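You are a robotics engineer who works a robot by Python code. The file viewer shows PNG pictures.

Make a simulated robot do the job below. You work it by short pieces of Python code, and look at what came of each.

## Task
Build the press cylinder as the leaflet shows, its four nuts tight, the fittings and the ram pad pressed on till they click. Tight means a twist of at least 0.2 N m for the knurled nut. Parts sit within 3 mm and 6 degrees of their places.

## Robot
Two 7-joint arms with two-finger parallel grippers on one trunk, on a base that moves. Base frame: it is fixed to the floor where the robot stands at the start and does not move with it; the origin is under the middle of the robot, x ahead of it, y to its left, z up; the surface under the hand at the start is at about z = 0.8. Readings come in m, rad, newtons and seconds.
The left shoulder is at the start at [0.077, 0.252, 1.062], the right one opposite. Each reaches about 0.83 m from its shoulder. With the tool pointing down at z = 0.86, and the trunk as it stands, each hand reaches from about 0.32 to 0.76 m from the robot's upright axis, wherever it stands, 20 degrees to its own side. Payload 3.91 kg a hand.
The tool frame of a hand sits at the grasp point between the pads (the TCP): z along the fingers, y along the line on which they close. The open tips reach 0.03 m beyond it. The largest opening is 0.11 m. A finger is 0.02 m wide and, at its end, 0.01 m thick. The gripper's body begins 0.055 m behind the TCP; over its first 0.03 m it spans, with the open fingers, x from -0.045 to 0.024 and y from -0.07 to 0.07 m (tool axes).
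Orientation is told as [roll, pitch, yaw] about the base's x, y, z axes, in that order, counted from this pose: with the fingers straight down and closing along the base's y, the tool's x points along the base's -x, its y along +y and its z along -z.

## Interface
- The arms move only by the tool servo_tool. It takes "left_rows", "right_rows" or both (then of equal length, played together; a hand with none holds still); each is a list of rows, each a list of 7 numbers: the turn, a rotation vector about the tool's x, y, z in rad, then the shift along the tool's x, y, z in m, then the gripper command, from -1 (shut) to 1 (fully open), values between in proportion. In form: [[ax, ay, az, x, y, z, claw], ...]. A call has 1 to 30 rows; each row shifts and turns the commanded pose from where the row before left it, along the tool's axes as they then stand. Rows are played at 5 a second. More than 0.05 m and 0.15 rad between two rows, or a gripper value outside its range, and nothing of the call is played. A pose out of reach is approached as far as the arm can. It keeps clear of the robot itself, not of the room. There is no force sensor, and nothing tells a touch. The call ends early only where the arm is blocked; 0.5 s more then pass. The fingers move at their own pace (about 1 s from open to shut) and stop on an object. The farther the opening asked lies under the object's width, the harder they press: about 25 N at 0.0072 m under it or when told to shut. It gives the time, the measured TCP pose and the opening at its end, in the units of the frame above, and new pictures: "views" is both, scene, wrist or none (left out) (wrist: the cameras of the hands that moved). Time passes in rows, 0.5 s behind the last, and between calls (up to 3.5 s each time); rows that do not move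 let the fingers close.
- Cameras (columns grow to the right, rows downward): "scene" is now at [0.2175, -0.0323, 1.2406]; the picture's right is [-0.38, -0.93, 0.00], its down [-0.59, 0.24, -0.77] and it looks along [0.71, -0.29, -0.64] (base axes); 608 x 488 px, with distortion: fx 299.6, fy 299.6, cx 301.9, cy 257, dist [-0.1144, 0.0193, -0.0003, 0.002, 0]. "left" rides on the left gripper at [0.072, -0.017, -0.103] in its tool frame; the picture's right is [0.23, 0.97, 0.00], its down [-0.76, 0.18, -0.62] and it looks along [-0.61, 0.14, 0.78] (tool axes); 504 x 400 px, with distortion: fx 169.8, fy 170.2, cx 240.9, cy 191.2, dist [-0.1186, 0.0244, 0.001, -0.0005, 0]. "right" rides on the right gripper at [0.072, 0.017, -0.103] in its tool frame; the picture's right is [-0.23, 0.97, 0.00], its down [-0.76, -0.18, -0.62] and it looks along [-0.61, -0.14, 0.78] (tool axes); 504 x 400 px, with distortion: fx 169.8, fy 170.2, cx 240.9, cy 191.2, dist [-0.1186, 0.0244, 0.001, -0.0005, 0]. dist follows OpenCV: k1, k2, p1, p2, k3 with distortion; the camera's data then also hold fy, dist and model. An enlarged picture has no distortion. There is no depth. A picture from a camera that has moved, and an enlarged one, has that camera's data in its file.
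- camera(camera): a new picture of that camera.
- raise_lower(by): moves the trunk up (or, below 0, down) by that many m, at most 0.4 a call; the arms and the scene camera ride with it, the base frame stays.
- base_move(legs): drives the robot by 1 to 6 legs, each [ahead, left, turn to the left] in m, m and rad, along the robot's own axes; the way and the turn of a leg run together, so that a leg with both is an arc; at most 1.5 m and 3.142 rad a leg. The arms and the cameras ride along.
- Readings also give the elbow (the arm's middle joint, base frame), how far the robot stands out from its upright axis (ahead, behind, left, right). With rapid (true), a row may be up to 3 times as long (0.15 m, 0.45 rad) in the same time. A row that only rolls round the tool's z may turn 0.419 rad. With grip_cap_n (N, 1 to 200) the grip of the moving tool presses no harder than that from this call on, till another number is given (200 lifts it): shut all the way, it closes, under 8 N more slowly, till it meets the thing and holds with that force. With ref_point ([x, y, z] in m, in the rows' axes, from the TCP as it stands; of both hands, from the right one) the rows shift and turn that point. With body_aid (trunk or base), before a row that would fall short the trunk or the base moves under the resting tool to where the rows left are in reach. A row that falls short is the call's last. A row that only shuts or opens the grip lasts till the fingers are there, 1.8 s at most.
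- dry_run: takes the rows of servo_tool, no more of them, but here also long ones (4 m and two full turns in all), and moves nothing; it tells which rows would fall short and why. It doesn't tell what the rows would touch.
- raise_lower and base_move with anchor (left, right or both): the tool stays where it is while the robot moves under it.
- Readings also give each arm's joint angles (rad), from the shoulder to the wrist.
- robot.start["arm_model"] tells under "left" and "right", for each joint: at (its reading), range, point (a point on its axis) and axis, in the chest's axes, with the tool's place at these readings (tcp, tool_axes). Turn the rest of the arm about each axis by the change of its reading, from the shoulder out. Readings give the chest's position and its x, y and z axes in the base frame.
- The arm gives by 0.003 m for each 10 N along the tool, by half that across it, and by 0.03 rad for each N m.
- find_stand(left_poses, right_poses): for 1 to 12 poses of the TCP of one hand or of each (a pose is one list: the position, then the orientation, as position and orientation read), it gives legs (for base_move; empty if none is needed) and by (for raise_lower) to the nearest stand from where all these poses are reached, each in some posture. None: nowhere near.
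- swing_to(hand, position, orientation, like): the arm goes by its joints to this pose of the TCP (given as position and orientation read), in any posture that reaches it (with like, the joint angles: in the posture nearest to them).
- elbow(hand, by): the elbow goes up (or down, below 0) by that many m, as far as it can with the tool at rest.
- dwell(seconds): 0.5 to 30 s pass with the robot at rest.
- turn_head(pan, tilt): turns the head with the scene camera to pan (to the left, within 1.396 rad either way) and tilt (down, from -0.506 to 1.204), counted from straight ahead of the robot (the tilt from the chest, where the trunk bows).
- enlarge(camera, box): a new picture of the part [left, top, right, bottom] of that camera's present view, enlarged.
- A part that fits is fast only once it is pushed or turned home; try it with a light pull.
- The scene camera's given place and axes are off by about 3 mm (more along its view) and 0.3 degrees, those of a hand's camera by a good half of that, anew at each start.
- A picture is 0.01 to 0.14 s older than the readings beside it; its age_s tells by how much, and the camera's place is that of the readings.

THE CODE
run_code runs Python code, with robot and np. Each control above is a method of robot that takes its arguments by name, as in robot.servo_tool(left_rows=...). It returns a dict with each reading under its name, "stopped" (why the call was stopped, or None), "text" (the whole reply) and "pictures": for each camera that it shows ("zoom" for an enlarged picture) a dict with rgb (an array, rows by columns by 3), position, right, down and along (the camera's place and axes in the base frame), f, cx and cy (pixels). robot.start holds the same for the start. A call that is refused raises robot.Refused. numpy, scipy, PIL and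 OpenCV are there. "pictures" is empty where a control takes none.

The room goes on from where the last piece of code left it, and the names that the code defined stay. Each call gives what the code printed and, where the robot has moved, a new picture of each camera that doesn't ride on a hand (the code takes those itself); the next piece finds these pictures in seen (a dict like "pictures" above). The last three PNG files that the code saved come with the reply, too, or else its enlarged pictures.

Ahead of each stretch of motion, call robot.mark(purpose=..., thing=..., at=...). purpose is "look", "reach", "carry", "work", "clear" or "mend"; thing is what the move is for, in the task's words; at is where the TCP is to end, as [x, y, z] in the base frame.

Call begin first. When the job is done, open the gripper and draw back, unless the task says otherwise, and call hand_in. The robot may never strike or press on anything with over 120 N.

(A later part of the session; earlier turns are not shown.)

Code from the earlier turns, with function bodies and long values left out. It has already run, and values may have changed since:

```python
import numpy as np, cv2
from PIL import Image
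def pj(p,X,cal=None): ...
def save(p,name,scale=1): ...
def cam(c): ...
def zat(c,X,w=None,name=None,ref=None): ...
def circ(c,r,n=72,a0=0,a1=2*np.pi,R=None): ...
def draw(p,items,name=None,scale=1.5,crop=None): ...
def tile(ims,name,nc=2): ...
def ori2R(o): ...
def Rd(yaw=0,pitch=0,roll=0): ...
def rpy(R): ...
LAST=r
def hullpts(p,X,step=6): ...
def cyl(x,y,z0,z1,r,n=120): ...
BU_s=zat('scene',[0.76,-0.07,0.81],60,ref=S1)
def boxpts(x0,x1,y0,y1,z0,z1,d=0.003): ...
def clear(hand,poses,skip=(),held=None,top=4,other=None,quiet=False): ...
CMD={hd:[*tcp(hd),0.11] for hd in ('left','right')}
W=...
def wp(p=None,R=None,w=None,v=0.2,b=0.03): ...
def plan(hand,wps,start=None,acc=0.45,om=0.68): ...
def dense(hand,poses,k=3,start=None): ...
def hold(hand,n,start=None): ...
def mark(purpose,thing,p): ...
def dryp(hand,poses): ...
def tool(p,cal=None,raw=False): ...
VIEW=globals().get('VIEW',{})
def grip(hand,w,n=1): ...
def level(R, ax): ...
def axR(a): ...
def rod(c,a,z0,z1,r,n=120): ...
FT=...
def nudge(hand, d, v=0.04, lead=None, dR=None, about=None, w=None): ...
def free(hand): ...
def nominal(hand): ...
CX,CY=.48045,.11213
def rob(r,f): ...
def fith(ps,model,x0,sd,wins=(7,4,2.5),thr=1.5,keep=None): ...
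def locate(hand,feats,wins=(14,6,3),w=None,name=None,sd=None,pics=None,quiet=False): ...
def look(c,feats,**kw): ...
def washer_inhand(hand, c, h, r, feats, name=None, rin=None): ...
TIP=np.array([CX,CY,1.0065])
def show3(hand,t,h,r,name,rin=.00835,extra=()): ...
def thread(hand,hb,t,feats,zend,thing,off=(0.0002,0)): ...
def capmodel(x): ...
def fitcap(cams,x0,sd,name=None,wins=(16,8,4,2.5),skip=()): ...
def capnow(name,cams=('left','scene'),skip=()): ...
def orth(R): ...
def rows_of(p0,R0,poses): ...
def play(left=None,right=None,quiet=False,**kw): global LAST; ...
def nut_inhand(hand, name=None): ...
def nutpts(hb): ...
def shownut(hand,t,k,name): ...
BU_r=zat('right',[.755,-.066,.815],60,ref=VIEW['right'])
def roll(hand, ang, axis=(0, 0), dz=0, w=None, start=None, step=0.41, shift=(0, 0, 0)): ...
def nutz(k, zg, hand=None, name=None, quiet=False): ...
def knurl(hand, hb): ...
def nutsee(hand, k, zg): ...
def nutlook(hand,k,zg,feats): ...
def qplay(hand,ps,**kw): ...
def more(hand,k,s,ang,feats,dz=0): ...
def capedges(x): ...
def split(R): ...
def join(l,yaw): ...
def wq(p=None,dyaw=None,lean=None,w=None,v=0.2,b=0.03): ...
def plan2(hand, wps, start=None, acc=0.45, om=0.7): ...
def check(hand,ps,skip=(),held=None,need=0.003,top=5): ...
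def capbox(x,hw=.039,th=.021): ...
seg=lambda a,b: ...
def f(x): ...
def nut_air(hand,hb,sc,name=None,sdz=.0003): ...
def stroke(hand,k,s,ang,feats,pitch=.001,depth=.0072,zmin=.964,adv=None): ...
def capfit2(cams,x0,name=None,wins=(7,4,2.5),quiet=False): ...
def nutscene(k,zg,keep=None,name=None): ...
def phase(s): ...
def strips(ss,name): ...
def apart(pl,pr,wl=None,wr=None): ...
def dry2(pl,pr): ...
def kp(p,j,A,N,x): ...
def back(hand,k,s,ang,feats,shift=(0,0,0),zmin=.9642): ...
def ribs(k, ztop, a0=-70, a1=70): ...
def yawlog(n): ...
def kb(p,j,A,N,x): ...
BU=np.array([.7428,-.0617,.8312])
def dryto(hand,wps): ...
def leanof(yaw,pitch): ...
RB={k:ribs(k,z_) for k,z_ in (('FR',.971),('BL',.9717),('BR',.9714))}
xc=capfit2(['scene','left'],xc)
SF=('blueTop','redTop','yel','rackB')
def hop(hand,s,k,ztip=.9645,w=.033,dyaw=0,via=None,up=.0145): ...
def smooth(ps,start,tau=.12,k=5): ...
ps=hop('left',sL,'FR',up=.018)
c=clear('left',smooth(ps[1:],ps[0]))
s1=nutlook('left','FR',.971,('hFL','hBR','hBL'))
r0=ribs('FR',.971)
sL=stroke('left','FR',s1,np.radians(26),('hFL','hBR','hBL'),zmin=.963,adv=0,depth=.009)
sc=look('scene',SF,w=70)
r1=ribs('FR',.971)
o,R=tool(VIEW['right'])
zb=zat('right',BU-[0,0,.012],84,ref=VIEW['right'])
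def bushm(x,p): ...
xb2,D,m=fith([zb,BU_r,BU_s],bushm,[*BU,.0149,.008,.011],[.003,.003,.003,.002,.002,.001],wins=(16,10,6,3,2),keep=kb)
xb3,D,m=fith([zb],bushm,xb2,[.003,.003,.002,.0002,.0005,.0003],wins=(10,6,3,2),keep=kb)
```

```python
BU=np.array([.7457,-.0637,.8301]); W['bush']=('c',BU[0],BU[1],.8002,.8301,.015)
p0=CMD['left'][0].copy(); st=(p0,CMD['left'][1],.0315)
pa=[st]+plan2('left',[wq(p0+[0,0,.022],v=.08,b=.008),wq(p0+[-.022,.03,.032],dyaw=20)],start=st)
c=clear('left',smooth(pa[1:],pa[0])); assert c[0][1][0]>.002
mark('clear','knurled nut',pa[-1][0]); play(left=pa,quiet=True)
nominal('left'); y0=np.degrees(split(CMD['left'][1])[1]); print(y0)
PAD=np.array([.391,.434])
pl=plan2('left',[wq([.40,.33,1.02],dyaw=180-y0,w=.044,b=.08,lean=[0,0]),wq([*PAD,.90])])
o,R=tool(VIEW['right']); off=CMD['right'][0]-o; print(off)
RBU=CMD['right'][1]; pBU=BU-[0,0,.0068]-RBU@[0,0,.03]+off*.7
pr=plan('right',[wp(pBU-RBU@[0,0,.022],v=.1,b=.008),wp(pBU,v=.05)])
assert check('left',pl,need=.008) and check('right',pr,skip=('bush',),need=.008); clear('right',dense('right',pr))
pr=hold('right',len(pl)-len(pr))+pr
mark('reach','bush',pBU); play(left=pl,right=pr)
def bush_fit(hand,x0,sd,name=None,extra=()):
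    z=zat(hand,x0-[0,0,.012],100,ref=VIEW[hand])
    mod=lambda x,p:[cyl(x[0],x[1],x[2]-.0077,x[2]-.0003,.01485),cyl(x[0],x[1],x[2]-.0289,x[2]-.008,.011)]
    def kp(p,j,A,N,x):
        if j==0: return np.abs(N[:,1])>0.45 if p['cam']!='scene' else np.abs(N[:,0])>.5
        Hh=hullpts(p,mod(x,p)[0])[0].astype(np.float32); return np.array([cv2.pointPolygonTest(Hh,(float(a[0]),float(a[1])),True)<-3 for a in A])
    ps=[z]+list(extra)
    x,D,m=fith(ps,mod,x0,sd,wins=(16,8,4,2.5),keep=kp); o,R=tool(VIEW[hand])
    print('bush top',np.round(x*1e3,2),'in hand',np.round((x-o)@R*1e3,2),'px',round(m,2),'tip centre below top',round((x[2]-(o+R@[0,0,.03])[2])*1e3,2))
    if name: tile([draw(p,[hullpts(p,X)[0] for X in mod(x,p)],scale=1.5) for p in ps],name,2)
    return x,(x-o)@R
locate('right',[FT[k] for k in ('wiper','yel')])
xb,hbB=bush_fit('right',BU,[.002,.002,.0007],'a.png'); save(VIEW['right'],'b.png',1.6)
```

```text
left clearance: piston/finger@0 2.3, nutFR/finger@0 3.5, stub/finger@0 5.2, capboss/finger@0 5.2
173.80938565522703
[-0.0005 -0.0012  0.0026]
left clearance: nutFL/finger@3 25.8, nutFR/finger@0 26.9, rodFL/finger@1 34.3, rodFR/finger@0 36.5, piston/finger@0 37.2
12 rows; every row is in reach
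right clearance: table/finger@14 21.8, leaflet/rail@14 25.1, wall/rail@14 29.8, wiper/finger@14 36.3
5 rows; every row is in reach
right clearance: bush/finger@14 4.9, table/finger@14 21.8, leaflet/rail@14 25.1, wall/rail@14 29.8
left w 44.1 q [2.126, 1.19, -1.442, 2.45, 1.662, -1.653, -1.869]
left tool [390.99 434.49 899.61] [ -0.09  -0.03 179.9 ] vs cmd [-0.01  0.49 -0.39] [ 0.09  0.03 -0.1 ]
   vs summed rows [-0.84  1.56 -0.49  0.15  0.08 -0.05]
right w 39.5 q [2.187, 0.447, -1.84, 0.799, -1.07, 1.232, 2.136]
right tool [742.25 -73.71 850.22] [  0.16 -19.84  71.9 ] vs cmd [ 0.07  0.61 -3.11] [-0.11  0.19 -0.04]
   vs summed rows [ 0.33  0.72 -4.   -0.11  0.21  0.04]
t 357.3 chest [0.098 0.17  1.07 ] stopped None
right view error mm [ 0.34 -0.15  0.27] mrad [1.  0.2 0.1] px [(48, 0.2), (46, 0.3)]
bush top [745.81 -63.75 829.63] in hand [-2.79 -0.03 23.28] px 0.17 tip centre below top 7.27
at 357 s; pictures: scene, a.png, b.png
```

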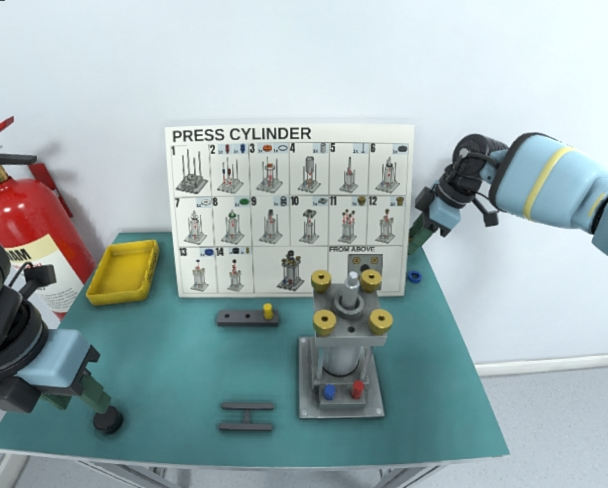

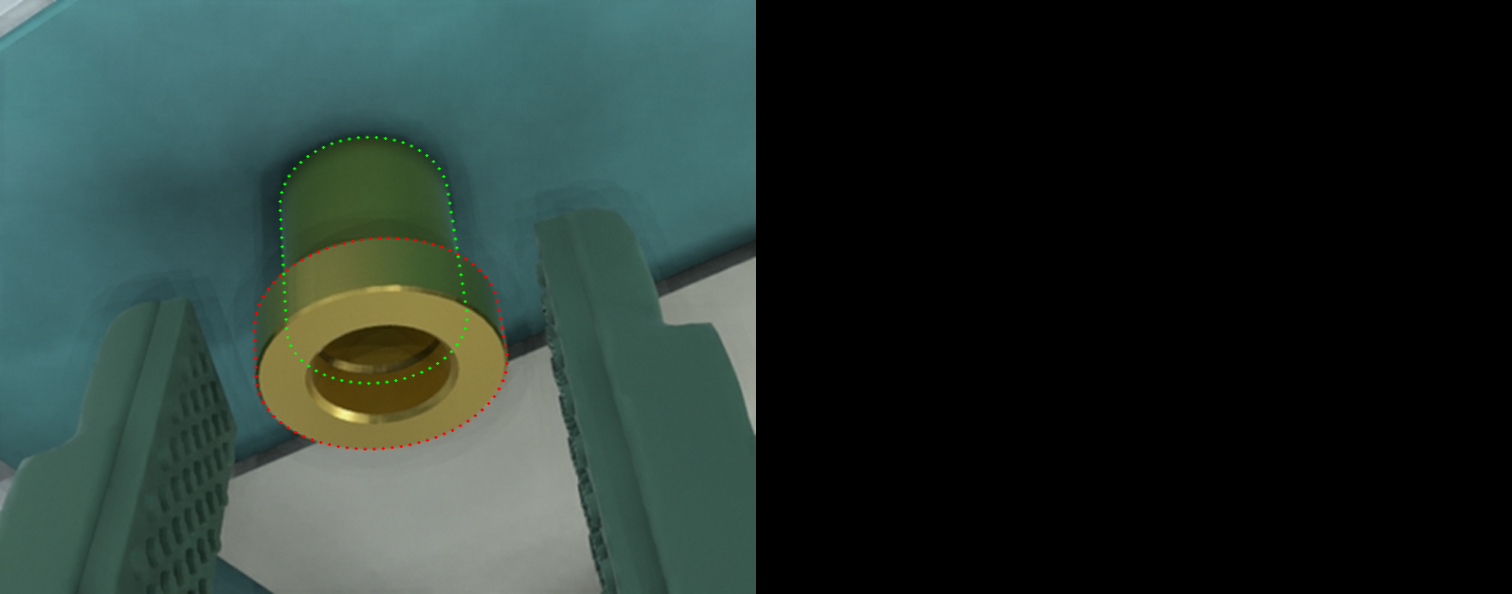

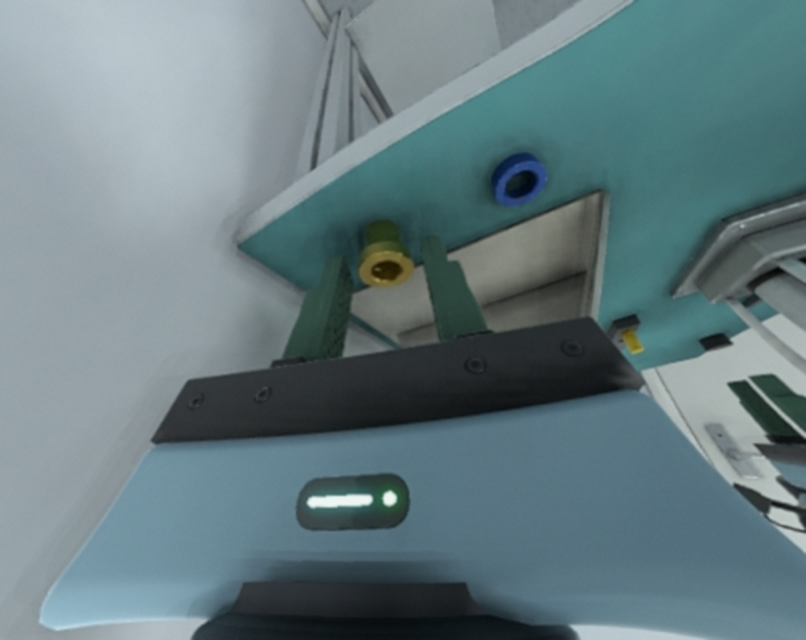

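```python
free('left')
mark('reach','bush',tool(VIEW['right'])[0]); play(right=grip('right',0.0))
locate('right',[FT[k] for k in ('wiper','yel')])
xb,hbB=bush_fit('right',xb,[.002,.002,.0007],'a.png'); o,R=tool(VIEW['right']); axB=R.T@[0,0,1.]
Qb=axR(axB); bushpts=hbB+np.r_[cyl(0,0,-.008,0,.015,30),cyl(0,0,-.03,-.008,.011,24)]@Qb.T
print(TIP)
W.pop('bush',None)
for yaw in (90,100):
    Rb=level(Rd(yaw,-20),axB); tgt=np.array([CX,CY,1.0445])-Rb@hbB; q0=CMD['right'][0]
    pr=plan('right',[wp(q0-CMD['right'][1]@[0,0,.035],v=.1,b=.015),wp([.60,-.085,1.03],Rd((72+yaw)/2,-20),b=.08),wp(tgt+[.004,-.02,.016],Rb,b=.02),wp(tgt,v=.06)])
    print(yaw,check('right',pr,held=(.029,bushpts),skip=(('table','held'),)))
```

```text
right w 28.8 q [2.187, 0.447, -1.84, 0.799, -1.068, 1.232, 2.135]
right tool [742.37 -73.66 850.46] [  0.16 -19.86  71.92] vs cmd [ 0.18  0.66 -2.87] [-0.08  0.19 -0.02]
   vs summed rows [ 0.45  0.77 -3.76 -0.09  0.2   0.06]
t 357.9 chest [0.098 0.17  1.07 ] stopped None
right view error mm [ 0.47 -0.32  0.23] mrad [ 1.1  0.2 -0.1] px [(48, 0.2), (45, 0.3)]
bush top [746.14 -63.53 829.38] in hand [-2.95  0.01 23.84] px 0.2 tip centre below top 6.8
[0.4804 0.1121 1.0065]
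right clearance: stub/held@47 9.5, piston/held@47 20.2, table/finger@0 24.4, leaflet/rail@0 26.0, wall/rail@0 30.1
16 rows; every row is in reach
90 True
right clearance: stub/held@47 9.5, piston/held@47 20.2, table/finger@0 24.4, leaflet/rail@0 26.0, wall/rail@0 30.1
16 rows; every row is in reach
100 True
at 358 s; pictures: scene, a.png
```

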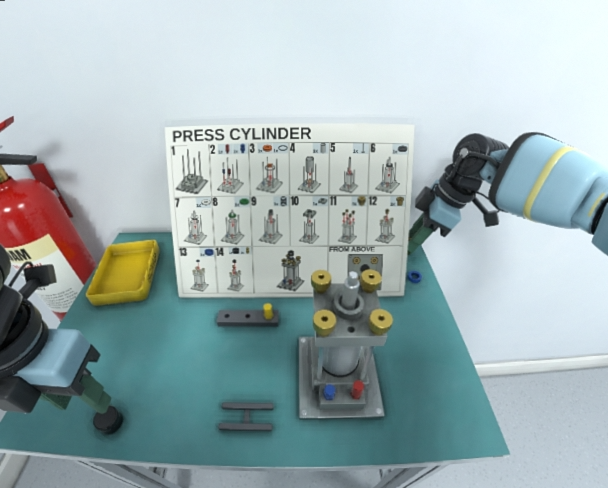

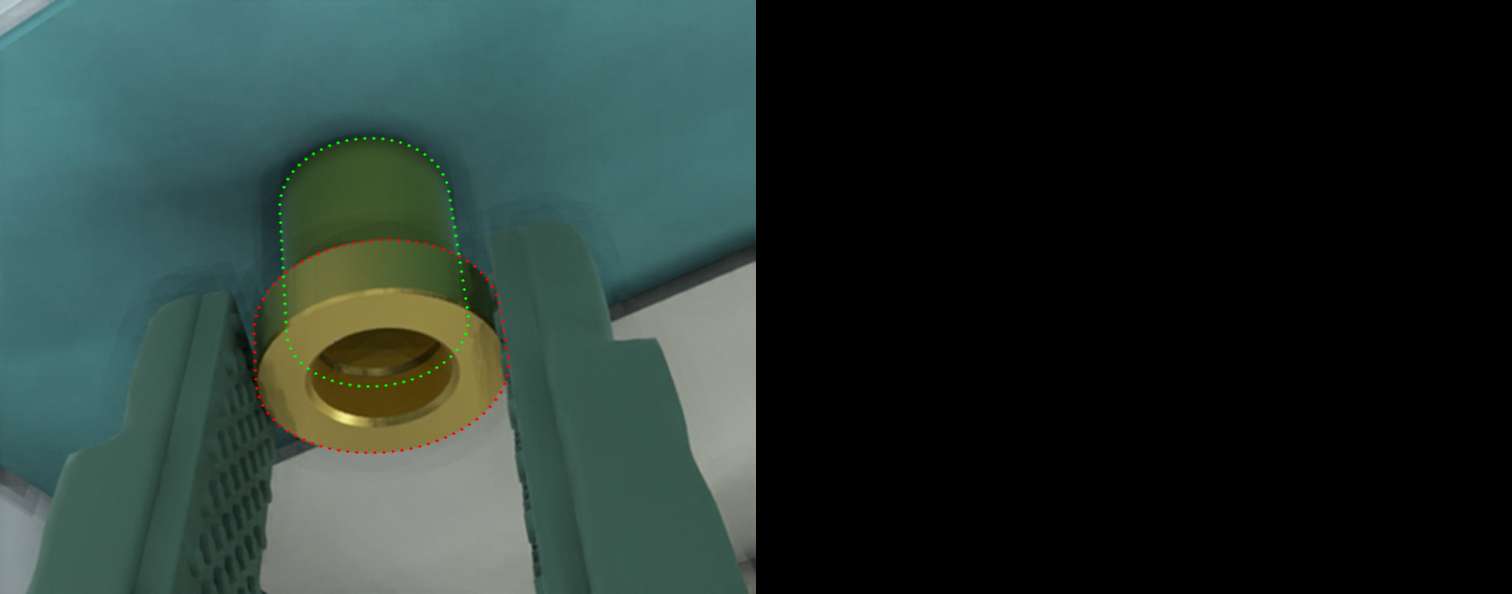

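```python
Rb=level(Rd(92,-20),axB); tgt=np.array([CX,CY,1.0425])-Rb@hbB; q0=CMD['right'][0]
pr=plan('right',[wp(q0-CMD['right'][1]@[0,0,.035],v=.1,b=.015),wp([.60,-.085,1.03],Rd(82,-20),b=.08),wp(tgt+[.004,-.02,.018],Rb,b=.02),wp(tgt,v=.06)])
assert check('right',pr,held=(.029,bushpts),skip=(('table','held'),))
sc=look('scene',SF,w=70); ZROD=zat('scene',[CX,CY,.985],70,ref=sc)
mark('carry','bush',tgt); play(right=pr)
RF_=('hFL','hFR','hBL','hBR','redTop','blueTop')
locate('right',[FT[k] for k in RF_],name='b.png'); sc=look('scene',SF,w=70)
o,R=tool(VIEW['right']); t=o+R@hbB; print((t-[CX,CY,0])*1e3,np.degrees(R@axB)[:2])
zo=zat('right',t-[0,0,.03],130,ref=VIEW['right']); zs=zat('scene',t-[0,0,.03],110,ref=sc)
ov=[cyl(CX,CY,.96,.9935,.00803),cyl(CX,CY,.9935,1.006,.005),cyl(t[0],t[1],t[2]-.0077,t[2]-.0003,.01485),cyl(t[0],t[1],t[2]-.0289,t[2]-.008,.011)]
tile([draw(z,[hullpts(z,X)[0] for X in ov],scale=1.6) for z in (zo,zs)],'a.png',2); save(VIEW['right'],'c.png',1.6)
```

```text
right clearance: stub/held@47 8.1, piston/held@47 18.2, table/finger@0 24.4, leaflet/rail@0 26.0, wall/rail@0 30.1
16 rows; every row is in reach
scene view error mm [ 0.14 -0.   -0.05] mrad [-0.2  0.   0. ] px [(47, 0.7), (48, 0.7), (45, 0.2), (48, 0.8)]
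right w 28.8 q [2.693, 0.59, -1.695, 1.871, -0.953, 1.292, 2.777]
right tool [ 481.13  100.4  1061.61] [  0.04 -20.04  91.74] vs cmd [ 0.22 -0.85 -2.29] [ 0.13 -0.14 -0.24]
   vs summed rows [ 0.28 -1.09 -3.14  0.12 -0.13 -0.16]
t 361.5 chest [0.099 0.17  1.07 ] stopped None
right view error mm [-1.23  1.43  0.07] mrad [1.5 1.5 0.3] px [(48, 0.6), (48, 0.8), (47, 0.6), (48, 0.5), (45, 0.2), (23, 0.9)]
scene view error mm [ 0.22  0.01 -0.15] mrad [-0.3  0.2  0.3] px [(47, 0.8), (48, 0.7), (46, 0.2), (48, 0.9)]
[  -1.0777    0.7773 1040.4459] [-0.0574 -0.2088]
at 362 s; pictures: scene, b.png, a.png, c.png
```

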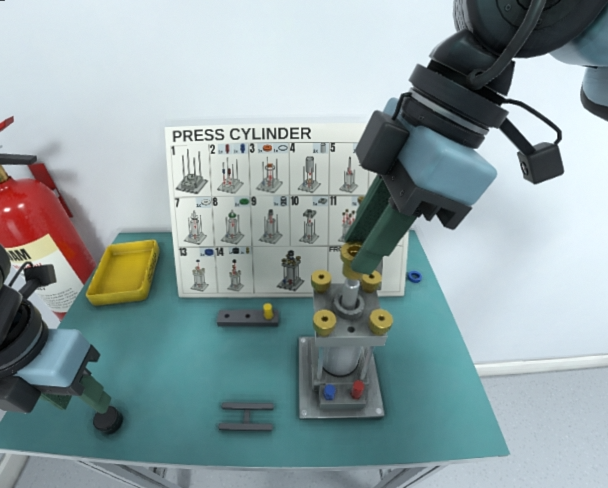

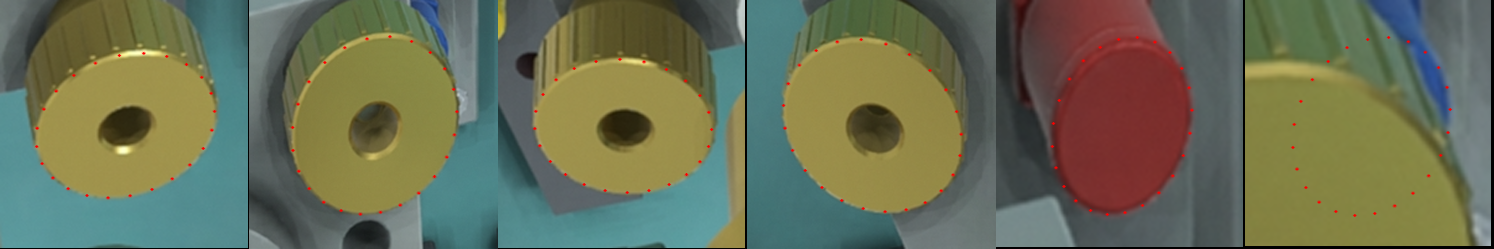

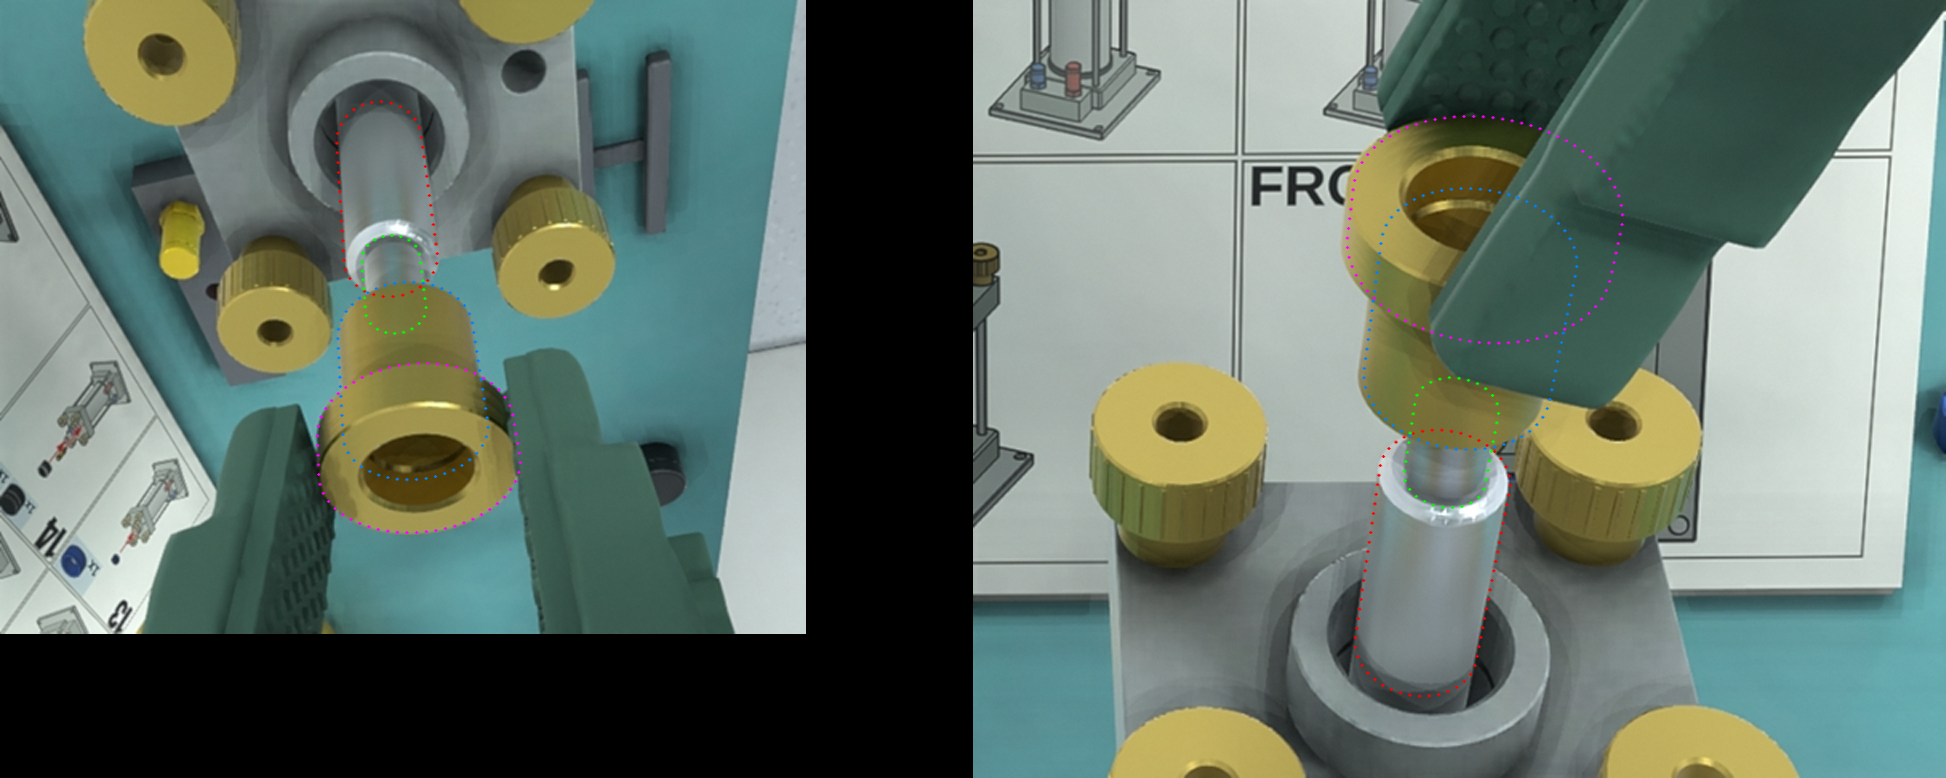

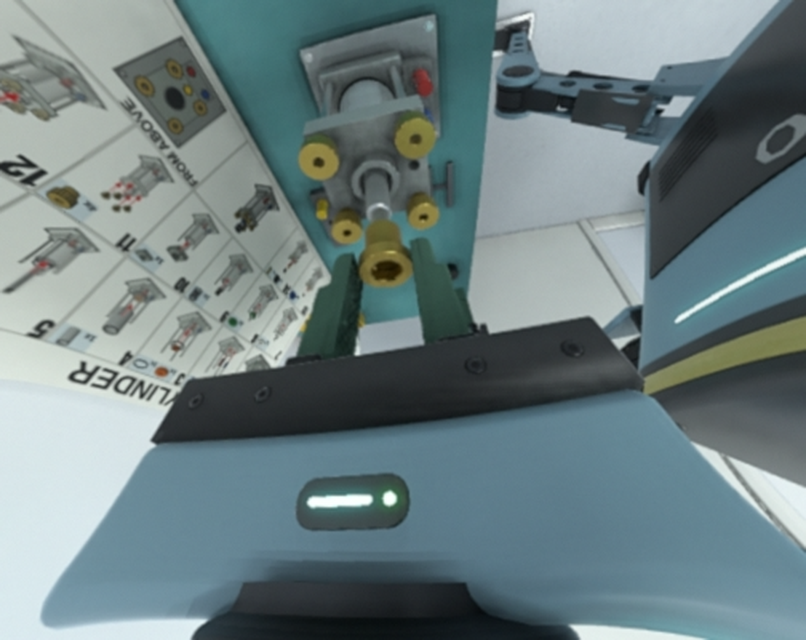

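```python
def bush2(t,name=None,body=True,sdt=.01):
    zo=zat('right',t-[0,0,.014],96,ref=VIEW['right']); zs=zat('scene',t-[0,0,.014],70,ref=VIEW['scene']); o,R=tool(VIEW['right'])
    def mod(x,p): a=[x[3],x[4],1]; return [rod(x[:3],a,-.0077,-.0003,.01485)]+([rod(x[:3],a,-.0289,-.008,.011)] if body else [])
    fing=[o+(boxpts(-.0105,.0105,0,.011,.0305,-.02,.004)+[0,.0138,0])*[1,s_,1]@R.T for s_ in (1,-1)]
    def kp(p,j,A,N,x):
        k=np.ones(len(A),bool); occ=[mod(x,p)[0]] if j else []
        occ+=fing if p['cam']!='scene' else [min(fing,key=lambda F:F[:,0].mean())]
        for X in occ:
            Hh=hullpts(p,X)[0].astype(np.float32); k&=np.array([cv2.pointPolygonTest(Hh,(float(a[0]),float(a[1])),True)<-4 for a in A])
        return k
    a=R@axB; x,D,m=fith([zo,zs],mod,np.r_[t,a[:2]],[.001,.001,.001,sdt,sdt],wins=(10,5,3,2),keep=kp)
    print('bush top',np.round((x[:3]-[CX,CY,0])*1e3,2),'tilt deg',np.round(np.degrees(x[3:]),2),'in hand',np.round((x[:3]-o)@R*1e3,2),'px',round(m,2))
    if name: tile([draw(z,[hullpts(z,X)[0] for X in mod(x,z)]+[e for p,j,e,n in D if p is z and len(e)],scale=1.6) for z in (zo,zs)],name,2)
    return x
xb=bush2(t,'a.png')
def rodfit(z0,z1,cams):
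    zz=[zat(c,[CX,CY,(z0+z1)/2],70 if c=='scene' else 84,ref=VIEW[c]) for c in cams]
    def kp(p,j,A,N,x):
        d=pj(p,np.array([CX,CY,z1]))-pj(p,np.array([CX,CY,z0])); d/=np.linalg.norm(d); return np.abs(N@d)<.12
    x,D,m=fith(zz,lambda x,p:[cyl(x[0],x[1],z0,z1,x[2])],[CX,CY,.00803],[.001,.001,.0001],wins=(8,4,2.5),keep=kp)
    print('rod',np.round((x-[CX,CY,0])*1e3,2),round(m,2),[len(d[2]) for d in D]); return x
xr=rodfit(.968,.991,['right','scene'])
xc=capfit2(['scene','right'],xc)
```

```text
bush top [  -0.93    1.22 1040.18] tilt deg [-0.03 -0.27] in hand [-3.27 -0.15 24.24] px 0.52
rod [-0.32  0.2   8.  ] 0.17 [29, 42]
cap centre [ -0.07  -0.48 949.54] tilt deg [-0.   -0.32  0.26] px 0.51 top at rods {'FL': np.float64(949.37), 'FR': np.float64(949.37), 'BL': np.float64(949.71), 'BR': np.float64(949.71)}
at 362 s; pictures: a.png
```

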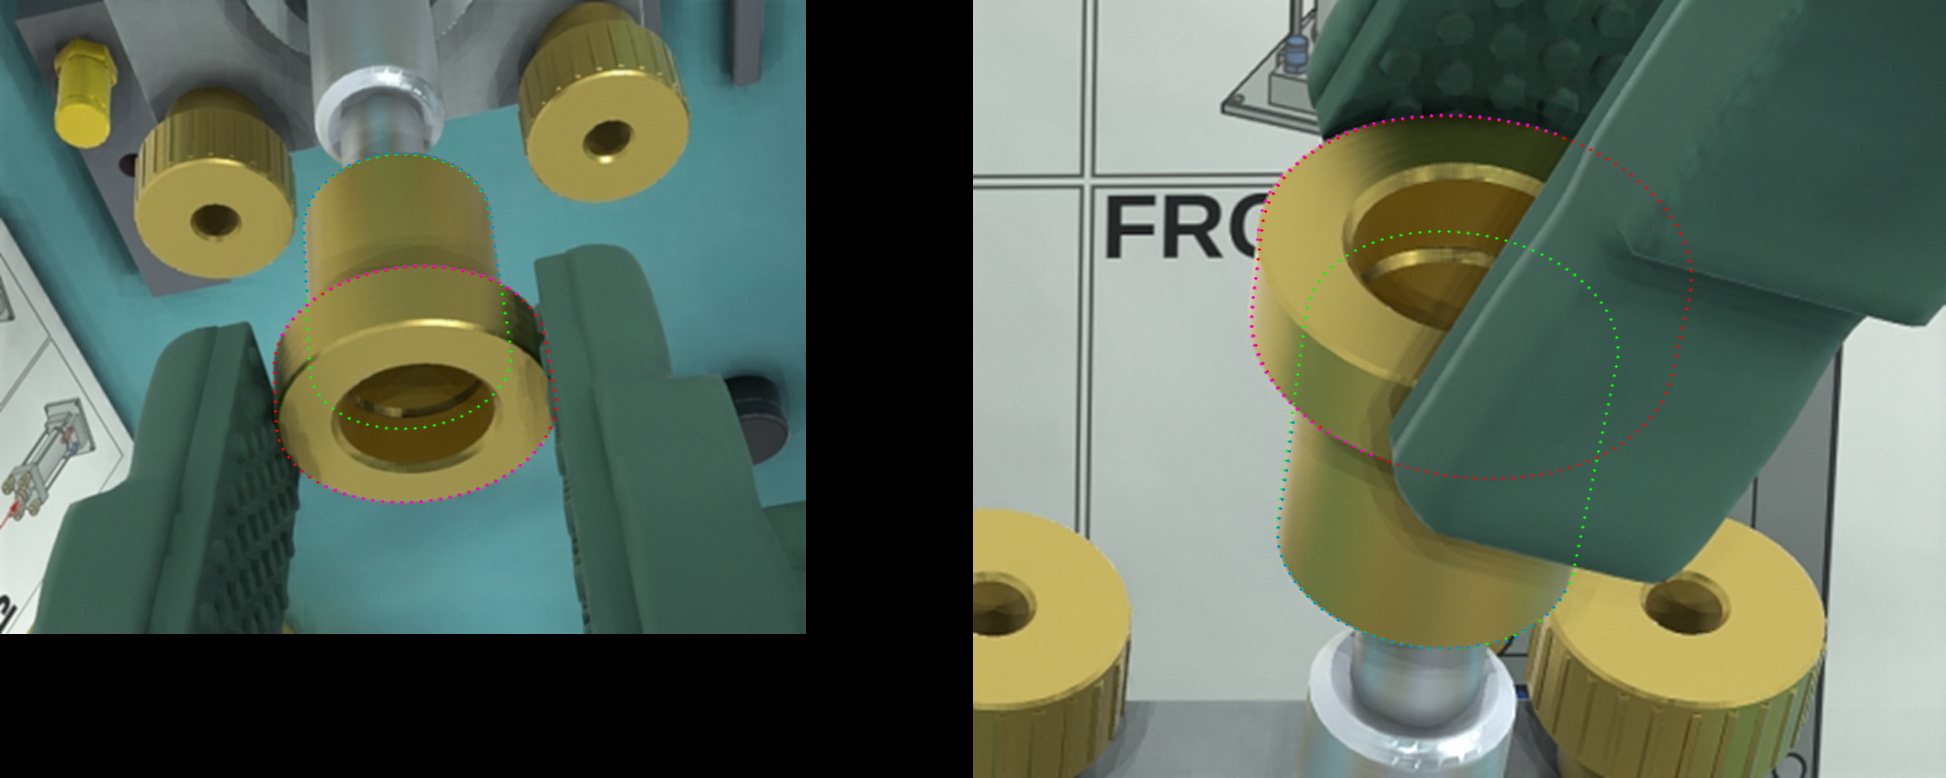

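```python
o,R=tool(VIEW['right']); hbB=(xb[:3]-o)@R
d=np.array([.00065,-.00125,1.017-xb[2]])
mark('carry','bush',o+[d[0],d[1],.9725-xb[2]])
play(right=nudge('right',d,lead=.3,v=.035))
RF_=('hFL','hFR','hBL','hBR','redTop')
locate('right',[FT[k] for k in RF_]); sc=look('scene',SF,w=70); o,R=tool(VIEW['right'])
xb=bush2(o+R@hbB,'a.png')
assert abs(xb[2]-1.017)<.002 and np.abs(xb[3:]).max()<.02
e=xb[:2]-[CX-.00015,CY-.0003]; p=CMD['right'][0]; d=np.array([-e[0]*.7,-e[1]*.7,.9852-xb[2]])
play(right=plan('right',[wp(p+d*[1,1,.7],v=.06,b=.002),wp(p+d,v=.025)]))
locate('right',[FT[k] for k in RF_]); sc=look('scene',SF,w=70); o,R=tool(VIEW['right'])
xb=bush2(o+R@hbB,'b.png',body=False)
```

```text
right w 28.7 q [2.66, 0.604, -1.717, 1.909, -0.995, 1.251, 2.782]
right tool [ 481.21  100.12 1039.36] [  0.05 -20.18  91.88] vs cmd [-0.35  0.12 -1.36] [ 0.27 -0.12 -0.1 ]
   vs summed rows [-0.28 -0.12 -2.2   0.26 -0.11 -0.02]
t 362.7 chest [0.098 0.17  1.07 ] stopped None
right view error mm [-0.48 -0.23 -0.6 ] mrad [-0.5  0.7 -0.1] px [(34, 1.0), (48, 0.7), (31, 0.8), (47, 0.7), (45, 0.3)]
scene view error mm [ 0.18 -0.03 -0.12] mrad [-0.3  0.2  0.3] px [(47, 0.8), (48, 0.7), (46, 0.3), (48, 0.8)]
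bush top [   0.03   -0.89 1017.12] tilt deg [ 0.16 -0.34] in hand [-3.25 -0.21 24.18] px 0.39
right w 28.7 q [2.62, 0.611, -1.765, 1.957, -1.052, 1.182, 2.794]
right tool [ 482.73  100.29 1007.72] [  0.03 -20.1   91.77] vs cmd [ 1.3  -0.12 -1.08] [ 0.19 -0.15 -0.22]
   vs summed rows [ 1.35 -0.37 -1.93  0.18 -0.14 -0.14]
t 364.0 chest [0.097 0.17  1.073] stopped None
right view error mm [-1.72 -0.39 -1.15] mrad [-0.7  1.6  0.4] px [(19, 1.5), (48, 1.3), (19, 1.8), (45, 1.3), (45, 0.5)]
scene view error mm [ 0.15 -0.01 -0.11] mrad [-0.3  0.2  0.2] px [(47, 0.7), (48, 0.7), (46, 0.2), (48, 0.8)]
bush top [ -0.23  -0.85 984.95] tilt deg [-0.04 -0.11] in hand [-3.36  0.23 24.14] px 0.61
at 364 s; pictures: scene, a.png, b.png
```

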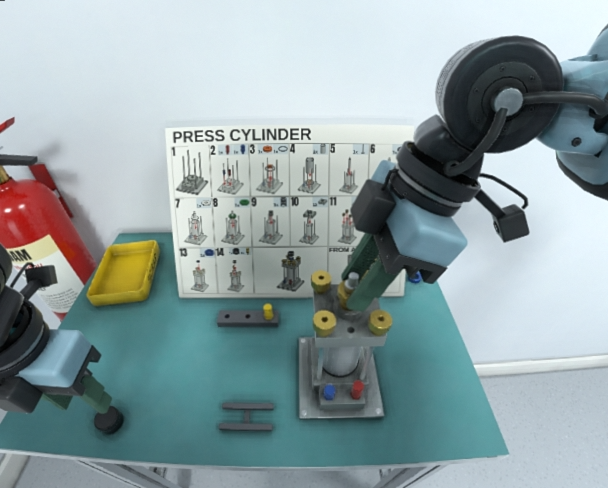

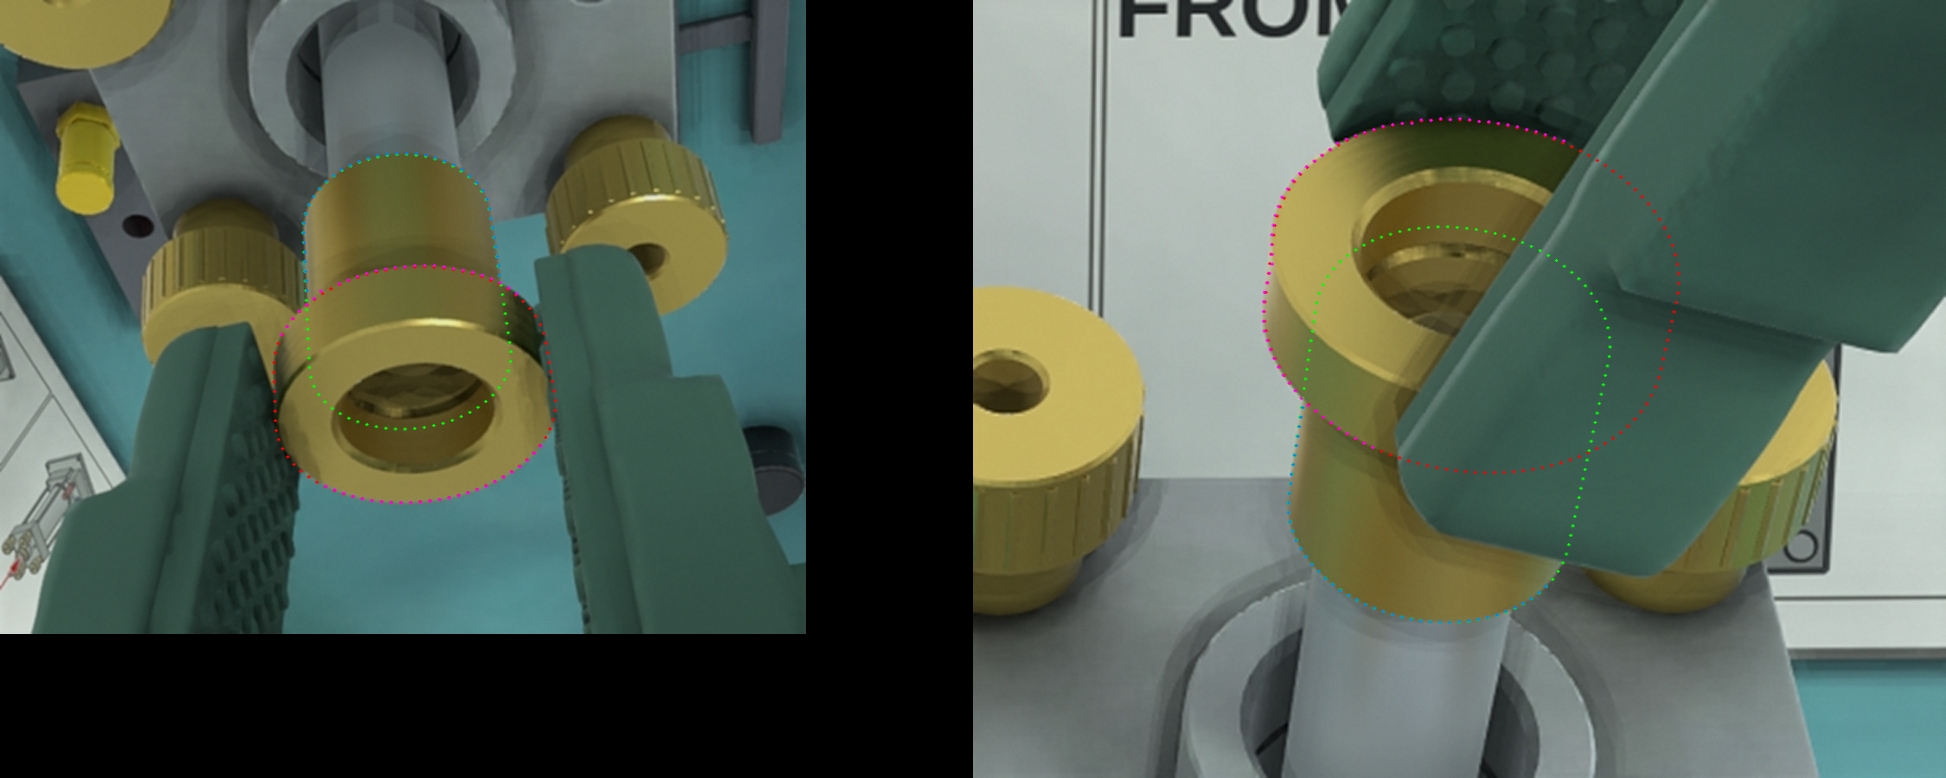

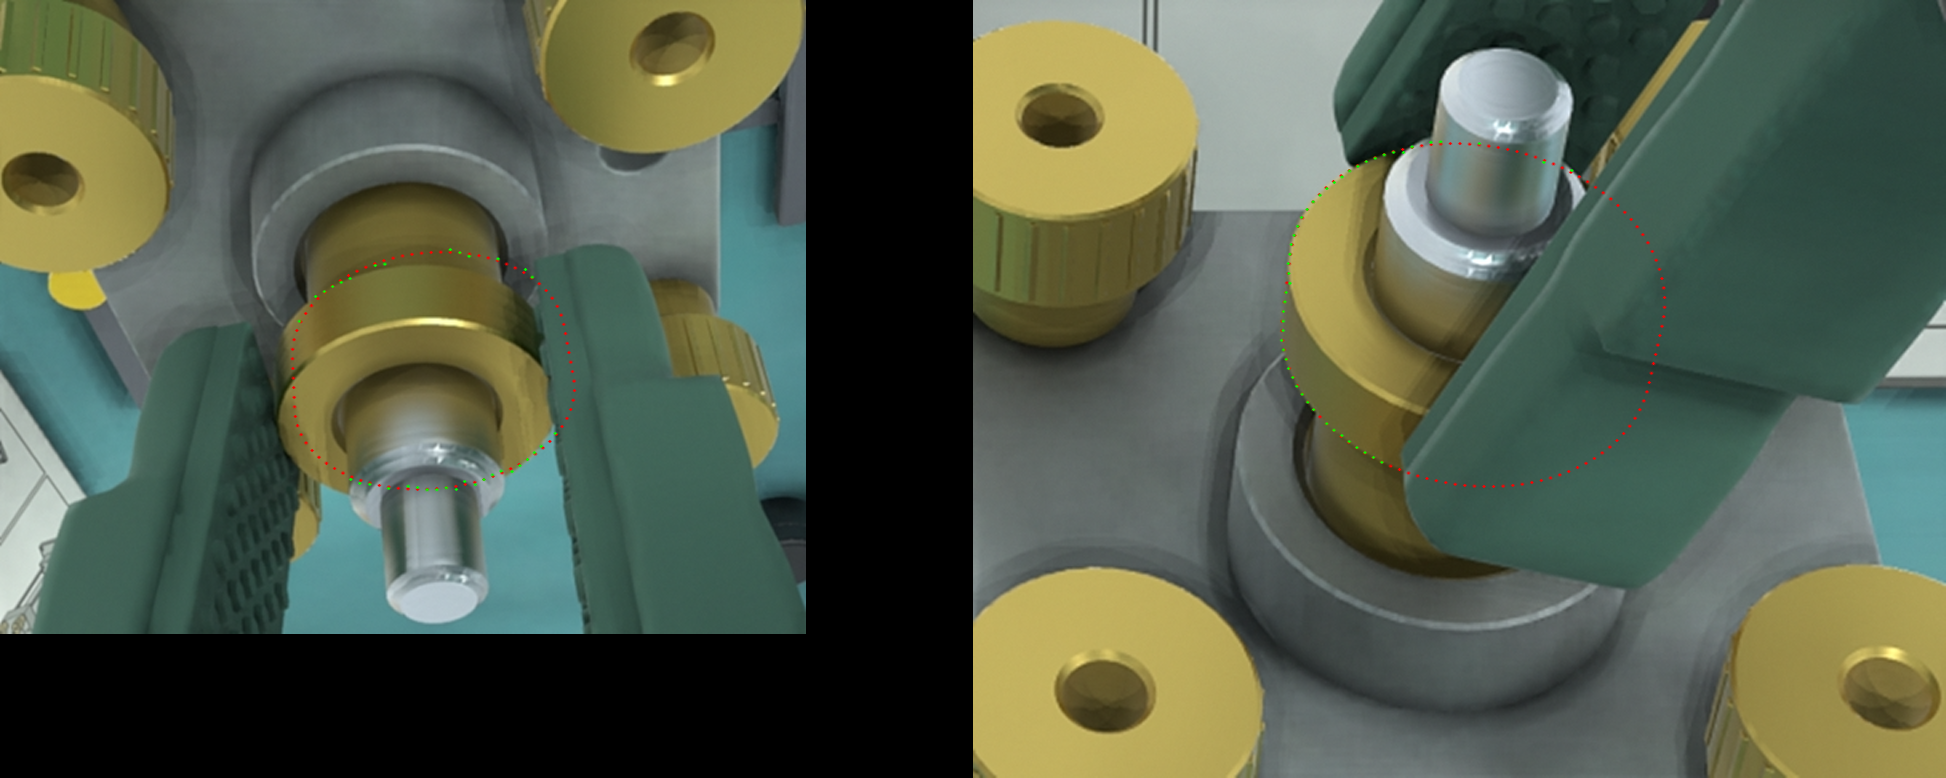

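```python
o,R=tool(VIEW['right'],raw=True)
mark('carry','bush',o+[0,0,-.0132])
ps=nudge('right',[0,0,-.0132],v=.03); play(right=ps)
sc=look('scene',SF,w=70)
def flange(zg,name=None,keep=lambda p,j,A,N,x:N[:,0]<-.25):
    zs=zat('scene',[CX,CY,zg-.002],56,ref=VIEW['scene'])
    x,D,m=fith([zs],lambda x,p:[cyl(x[0],x[1],x[2]-.0077,x[2]-.0003,.01485)],[CX-.00015,CY-.0005,zg],[.0002,.0004,.002],wins=(14,7,3,2),keep=keep)
    print('flange top',np.round((x-[CX,CY,0])*1e3,2),round(m,2)); return x,draw(zs,[hullpts(zs,cyl(x[0],x[1],x[2]-.0077,x[2]-.0003,.01485),9)[0]],scale=1.5)
x,a=flange(.9718)
assert x[2]<.9735
mark('clear','bush',o+[0,0,-.0132]); play(right=grip('right',.034),quiet=True)
sc=look('scene',SF,w=70); x,b=flange(.9695); tile([a,b],'a.png',2)
VIEW['right']=cam('right'); save(zat('right',[CX,CY,.968],96,ref=VIEW['right']),'b.png',1.6)
WP=np.array([.6677,-.0596,.8079])
for yaw in (60,70,80,90,100):
    out=[]
    for pitch in (-6,-9,-12,-15,-18):
        R=Rd(yaw,pitch); p=np.array([*WP[:2],.8012+.01*np.sin(np.radians(-pitch))])-R@[0,0,.03]
        c=clear('right',[(p,R,.035)],skip=('wiper','table'),top=1,quiet=True); out.append((pitch,c[0][1][1],float(round(c[0][1][0]*1e3,1))))
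    print(yaw,out)
```

```text
right w 28.7 q [2.601, 0.613, -1.78, 1.972, -1.08, 1.157, 2.801]
right tool [480.24  99.22 993.11] [  0.04 -20.04  91.89] vs cmd [-1.19 -1.19 -2.5 ] [ 0.12 -0.14 -0.1 ]
   vs summed rows [-1.14 -1.44 -3.34  0.11 -0.12 -0.01]
t 365.2 chest [0.097 0.17  1.073] stopped None
scene view error mm [ 0.17 -0.04 -0.12] mrad [-0.3  0.2  0.3] px [(46, 0.6), (48, 0.6), (46, 0.2), (48, 0.7)]
flange top [ -0.16  -0.9  971.65] 0.22
scene view error mm [ 0.15  0.04 -0.11] mrad [-0.1  0.1  0.1] px [(47, 0.6), (48, 0.7), (47, 0.3), (48, 0.7)]
flange top [ -0.16  -0.4  969.69] 0.24
60 [(-6, 'conn', -2.3), (-9, 'conn', 3.0), (-12, 'conn', 9.2), (-15, 'finger', 10.6), (-18, 'finger', 11.8)]
70 [(-6, 'conn', -1.8), (-9, 'conn', 3.7), (-12, 'conn', 9.9), (-15, 'finger', 14.1), (-18, 'finger', 14.2)]
80 [(-6, 'conn', -2.3), (-9, 'conn', 3.5), (-12, 'conn', 9.5), (-15, 'conn', 15.6), (-18, 'finger', 16.7)]
90 [(-6, 'conn', -3.9), (-9, 'conn', 2.0), (-12, 'conn', 8.0), (-15, 'conn', 14.1), (-18, 'conn', 20.2)]
100 [(-6, 'conn', -0.7), (-9, 'conn', 0.0), (-12, 'conn', 5.8), (-15, 'conn', 11.7), (-18, 'conn', 17.7)]
at 368 s; pictures: scene, a.png, b.png
```

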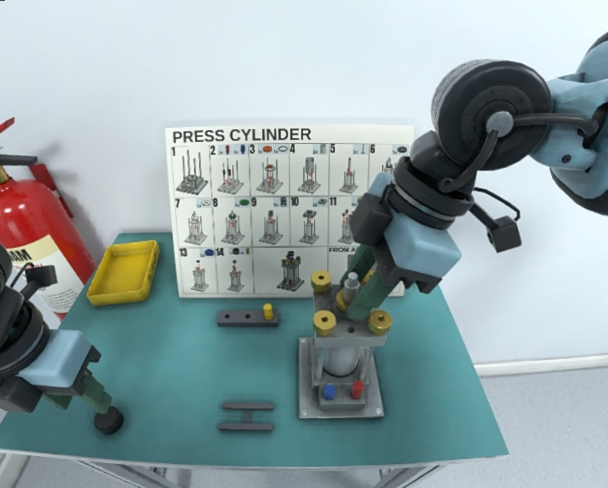

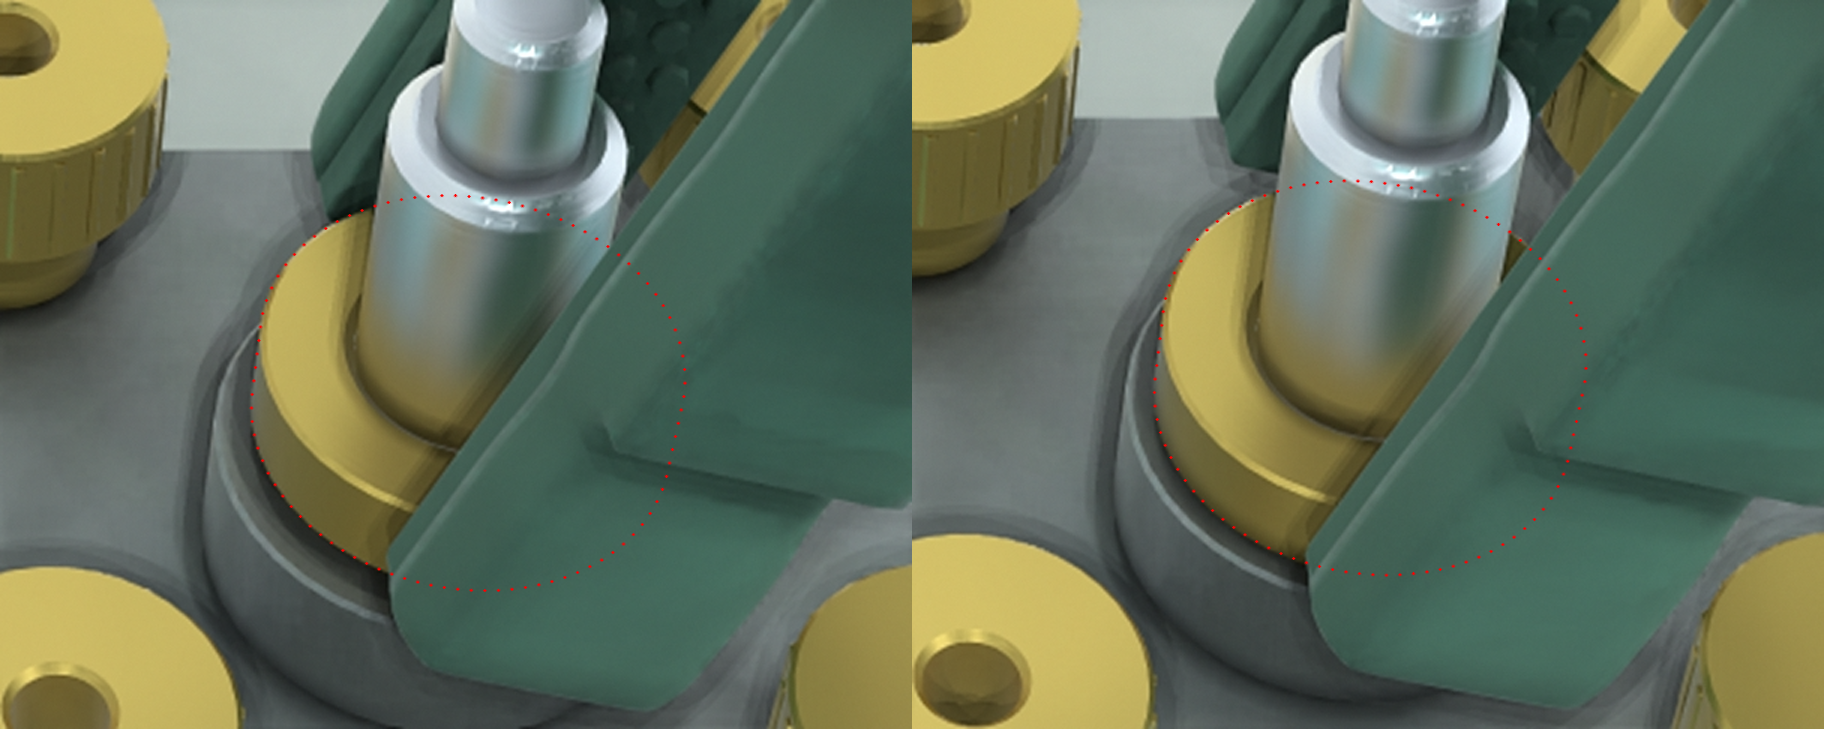

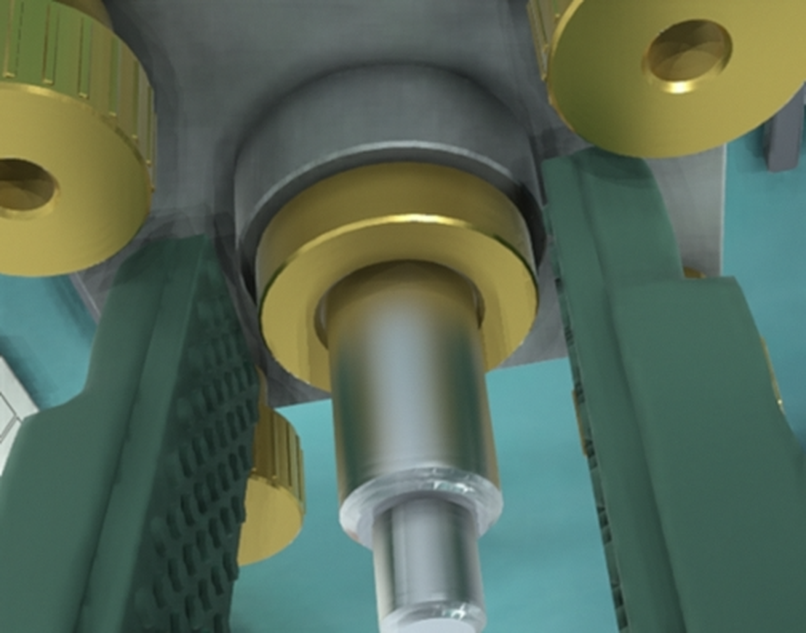

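```python
W['bushF']=('c',CX-.00015,CY-.0004,.9615,.9697,.015)
p0=CMD['right'][0].copy(); R0_=CMD['right'][1]
pa=plan('right',[wp(p0+[0,-.003,.022],v=.08,b=.01),wp(p0+[.004,-.05,.028])])
c=clear('right',smooth(pa,CMD['right'])); assert c[0][1][0]>.0004 and dryp('right',pa).startswith('every')
RW=Rd(75,-12); pW=np.array([*WP[:2],.8033])-RW@[.002,0,.0296]
pr=plan('right',[wp([.56,-.06,1.0],Rd(85,-15),w=.036,b=.06),wp(pW-RW@[0,0,.07],RW,b=.03),wp(pW-RW@[0,0,.014],v=.1)],start=pa[-1])
assert check('right',pa+pr,skip=('bushF','capboss'),need=.003)
mark('clear','bush',pa[-1][0]); play(right=pa,quiet=True)
sc=look('scene',SF,w=70); x,b=flange(.9695,keep=lambda p,j,A,N,x:N[:,1]>-.6); Image.fromarray(b).save('c.png')
nominal('right')
pr=plan('right',[wp([.56,-.06,1.0],Rd(85,-15),w=.036,b=.06),wp(pW-RW@[0,0,.07],RW,b=.03),wp(pW-RW@[0,0,.0165],v=.1)])
assert check('right',pr,need=.006)
mark('reach','wiper ring',pW); play(right=pr)
locate('right',[FT[k] for k in ('wiper','yel','redTop')],name='b.png'); o,R=tool(VIEW['right'])
z=zat('right',WP-[0,0,.004],90,ref=VIEW['right'])
xw,D,m=fith([z],lambda x,p:[cyl(x[0],x[1],x[2]+.0003,x[2]+.0075,.0129)],[*WP[:2],.8002],[.002,.002,.0003],wins=(14,8,4,2.5)); print(xw,m,(xw-o)@R*1e3,'tip centre',o+R@[0,0,.03])
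draw(z,[hullpts(z,cyl(xw[0],xw[1],xw[2]+.0003,xw[2]+.0075,.0129))[0]],'a.png',1.6)
```

```text
right clearance: bushF/finger@1 1.4, nutFR/finger@0 4.0, capboss/finger@0 4.1, nutBR/finger@0 5.0
right clearance: nutFR/finger@0 4.4, nutBR/finger@0 5.5, piston/finger@6 8.4, nutBL/finger@0 9.9, wiper/finger@50 10.2
17 rows; every row is in reach
scene view error mm [ 0.15 -0.01 -0.1 ] mrad [-0.3  0.2  0.1] px [(47, 0.6), (48, 0.5), (46, 0.3), (48, 0.8)]
flange top [ -0.19  -0.61 968.99] 0.6
right clearance: wiper/finger@35 12.3, leaflet/conn@35 13.3, table/finger@35 17.5, nutBR/finger@0 24.9, nutFR/finger@0 26.8
12 rows; every row is in reach
right w 35.5 q [2.306, 0.625, -1.95, 1.314, -1.218, 1.18, 2.409]
right tool [666.52 -66.05 845.85] [  0.07 -11.97  75.45] vs cmd [ 0.79  0.92 -2.96] [-0.01  0.07  0.46]
   vs summed rows [ 1.09  1.21 -4.21 -0.01  0.14  0.58]
t 372.3 chest [0.099 0.169 1.069] stopped None
right view error mm [-1.02 -0.68 -0.82] mrad [-0.8  0.8  0.4] px [(48, 0.2), (19, 4.5)]
[ 0.6673 -0.0604  0.8003] 0.5464156414313033 [ 2.7521 -0.3155 45.0499] tip centre [ 0.6669 -0.0608  0.8156]
at 372 s; pictures: scene, c.png, b.png, a.png
```

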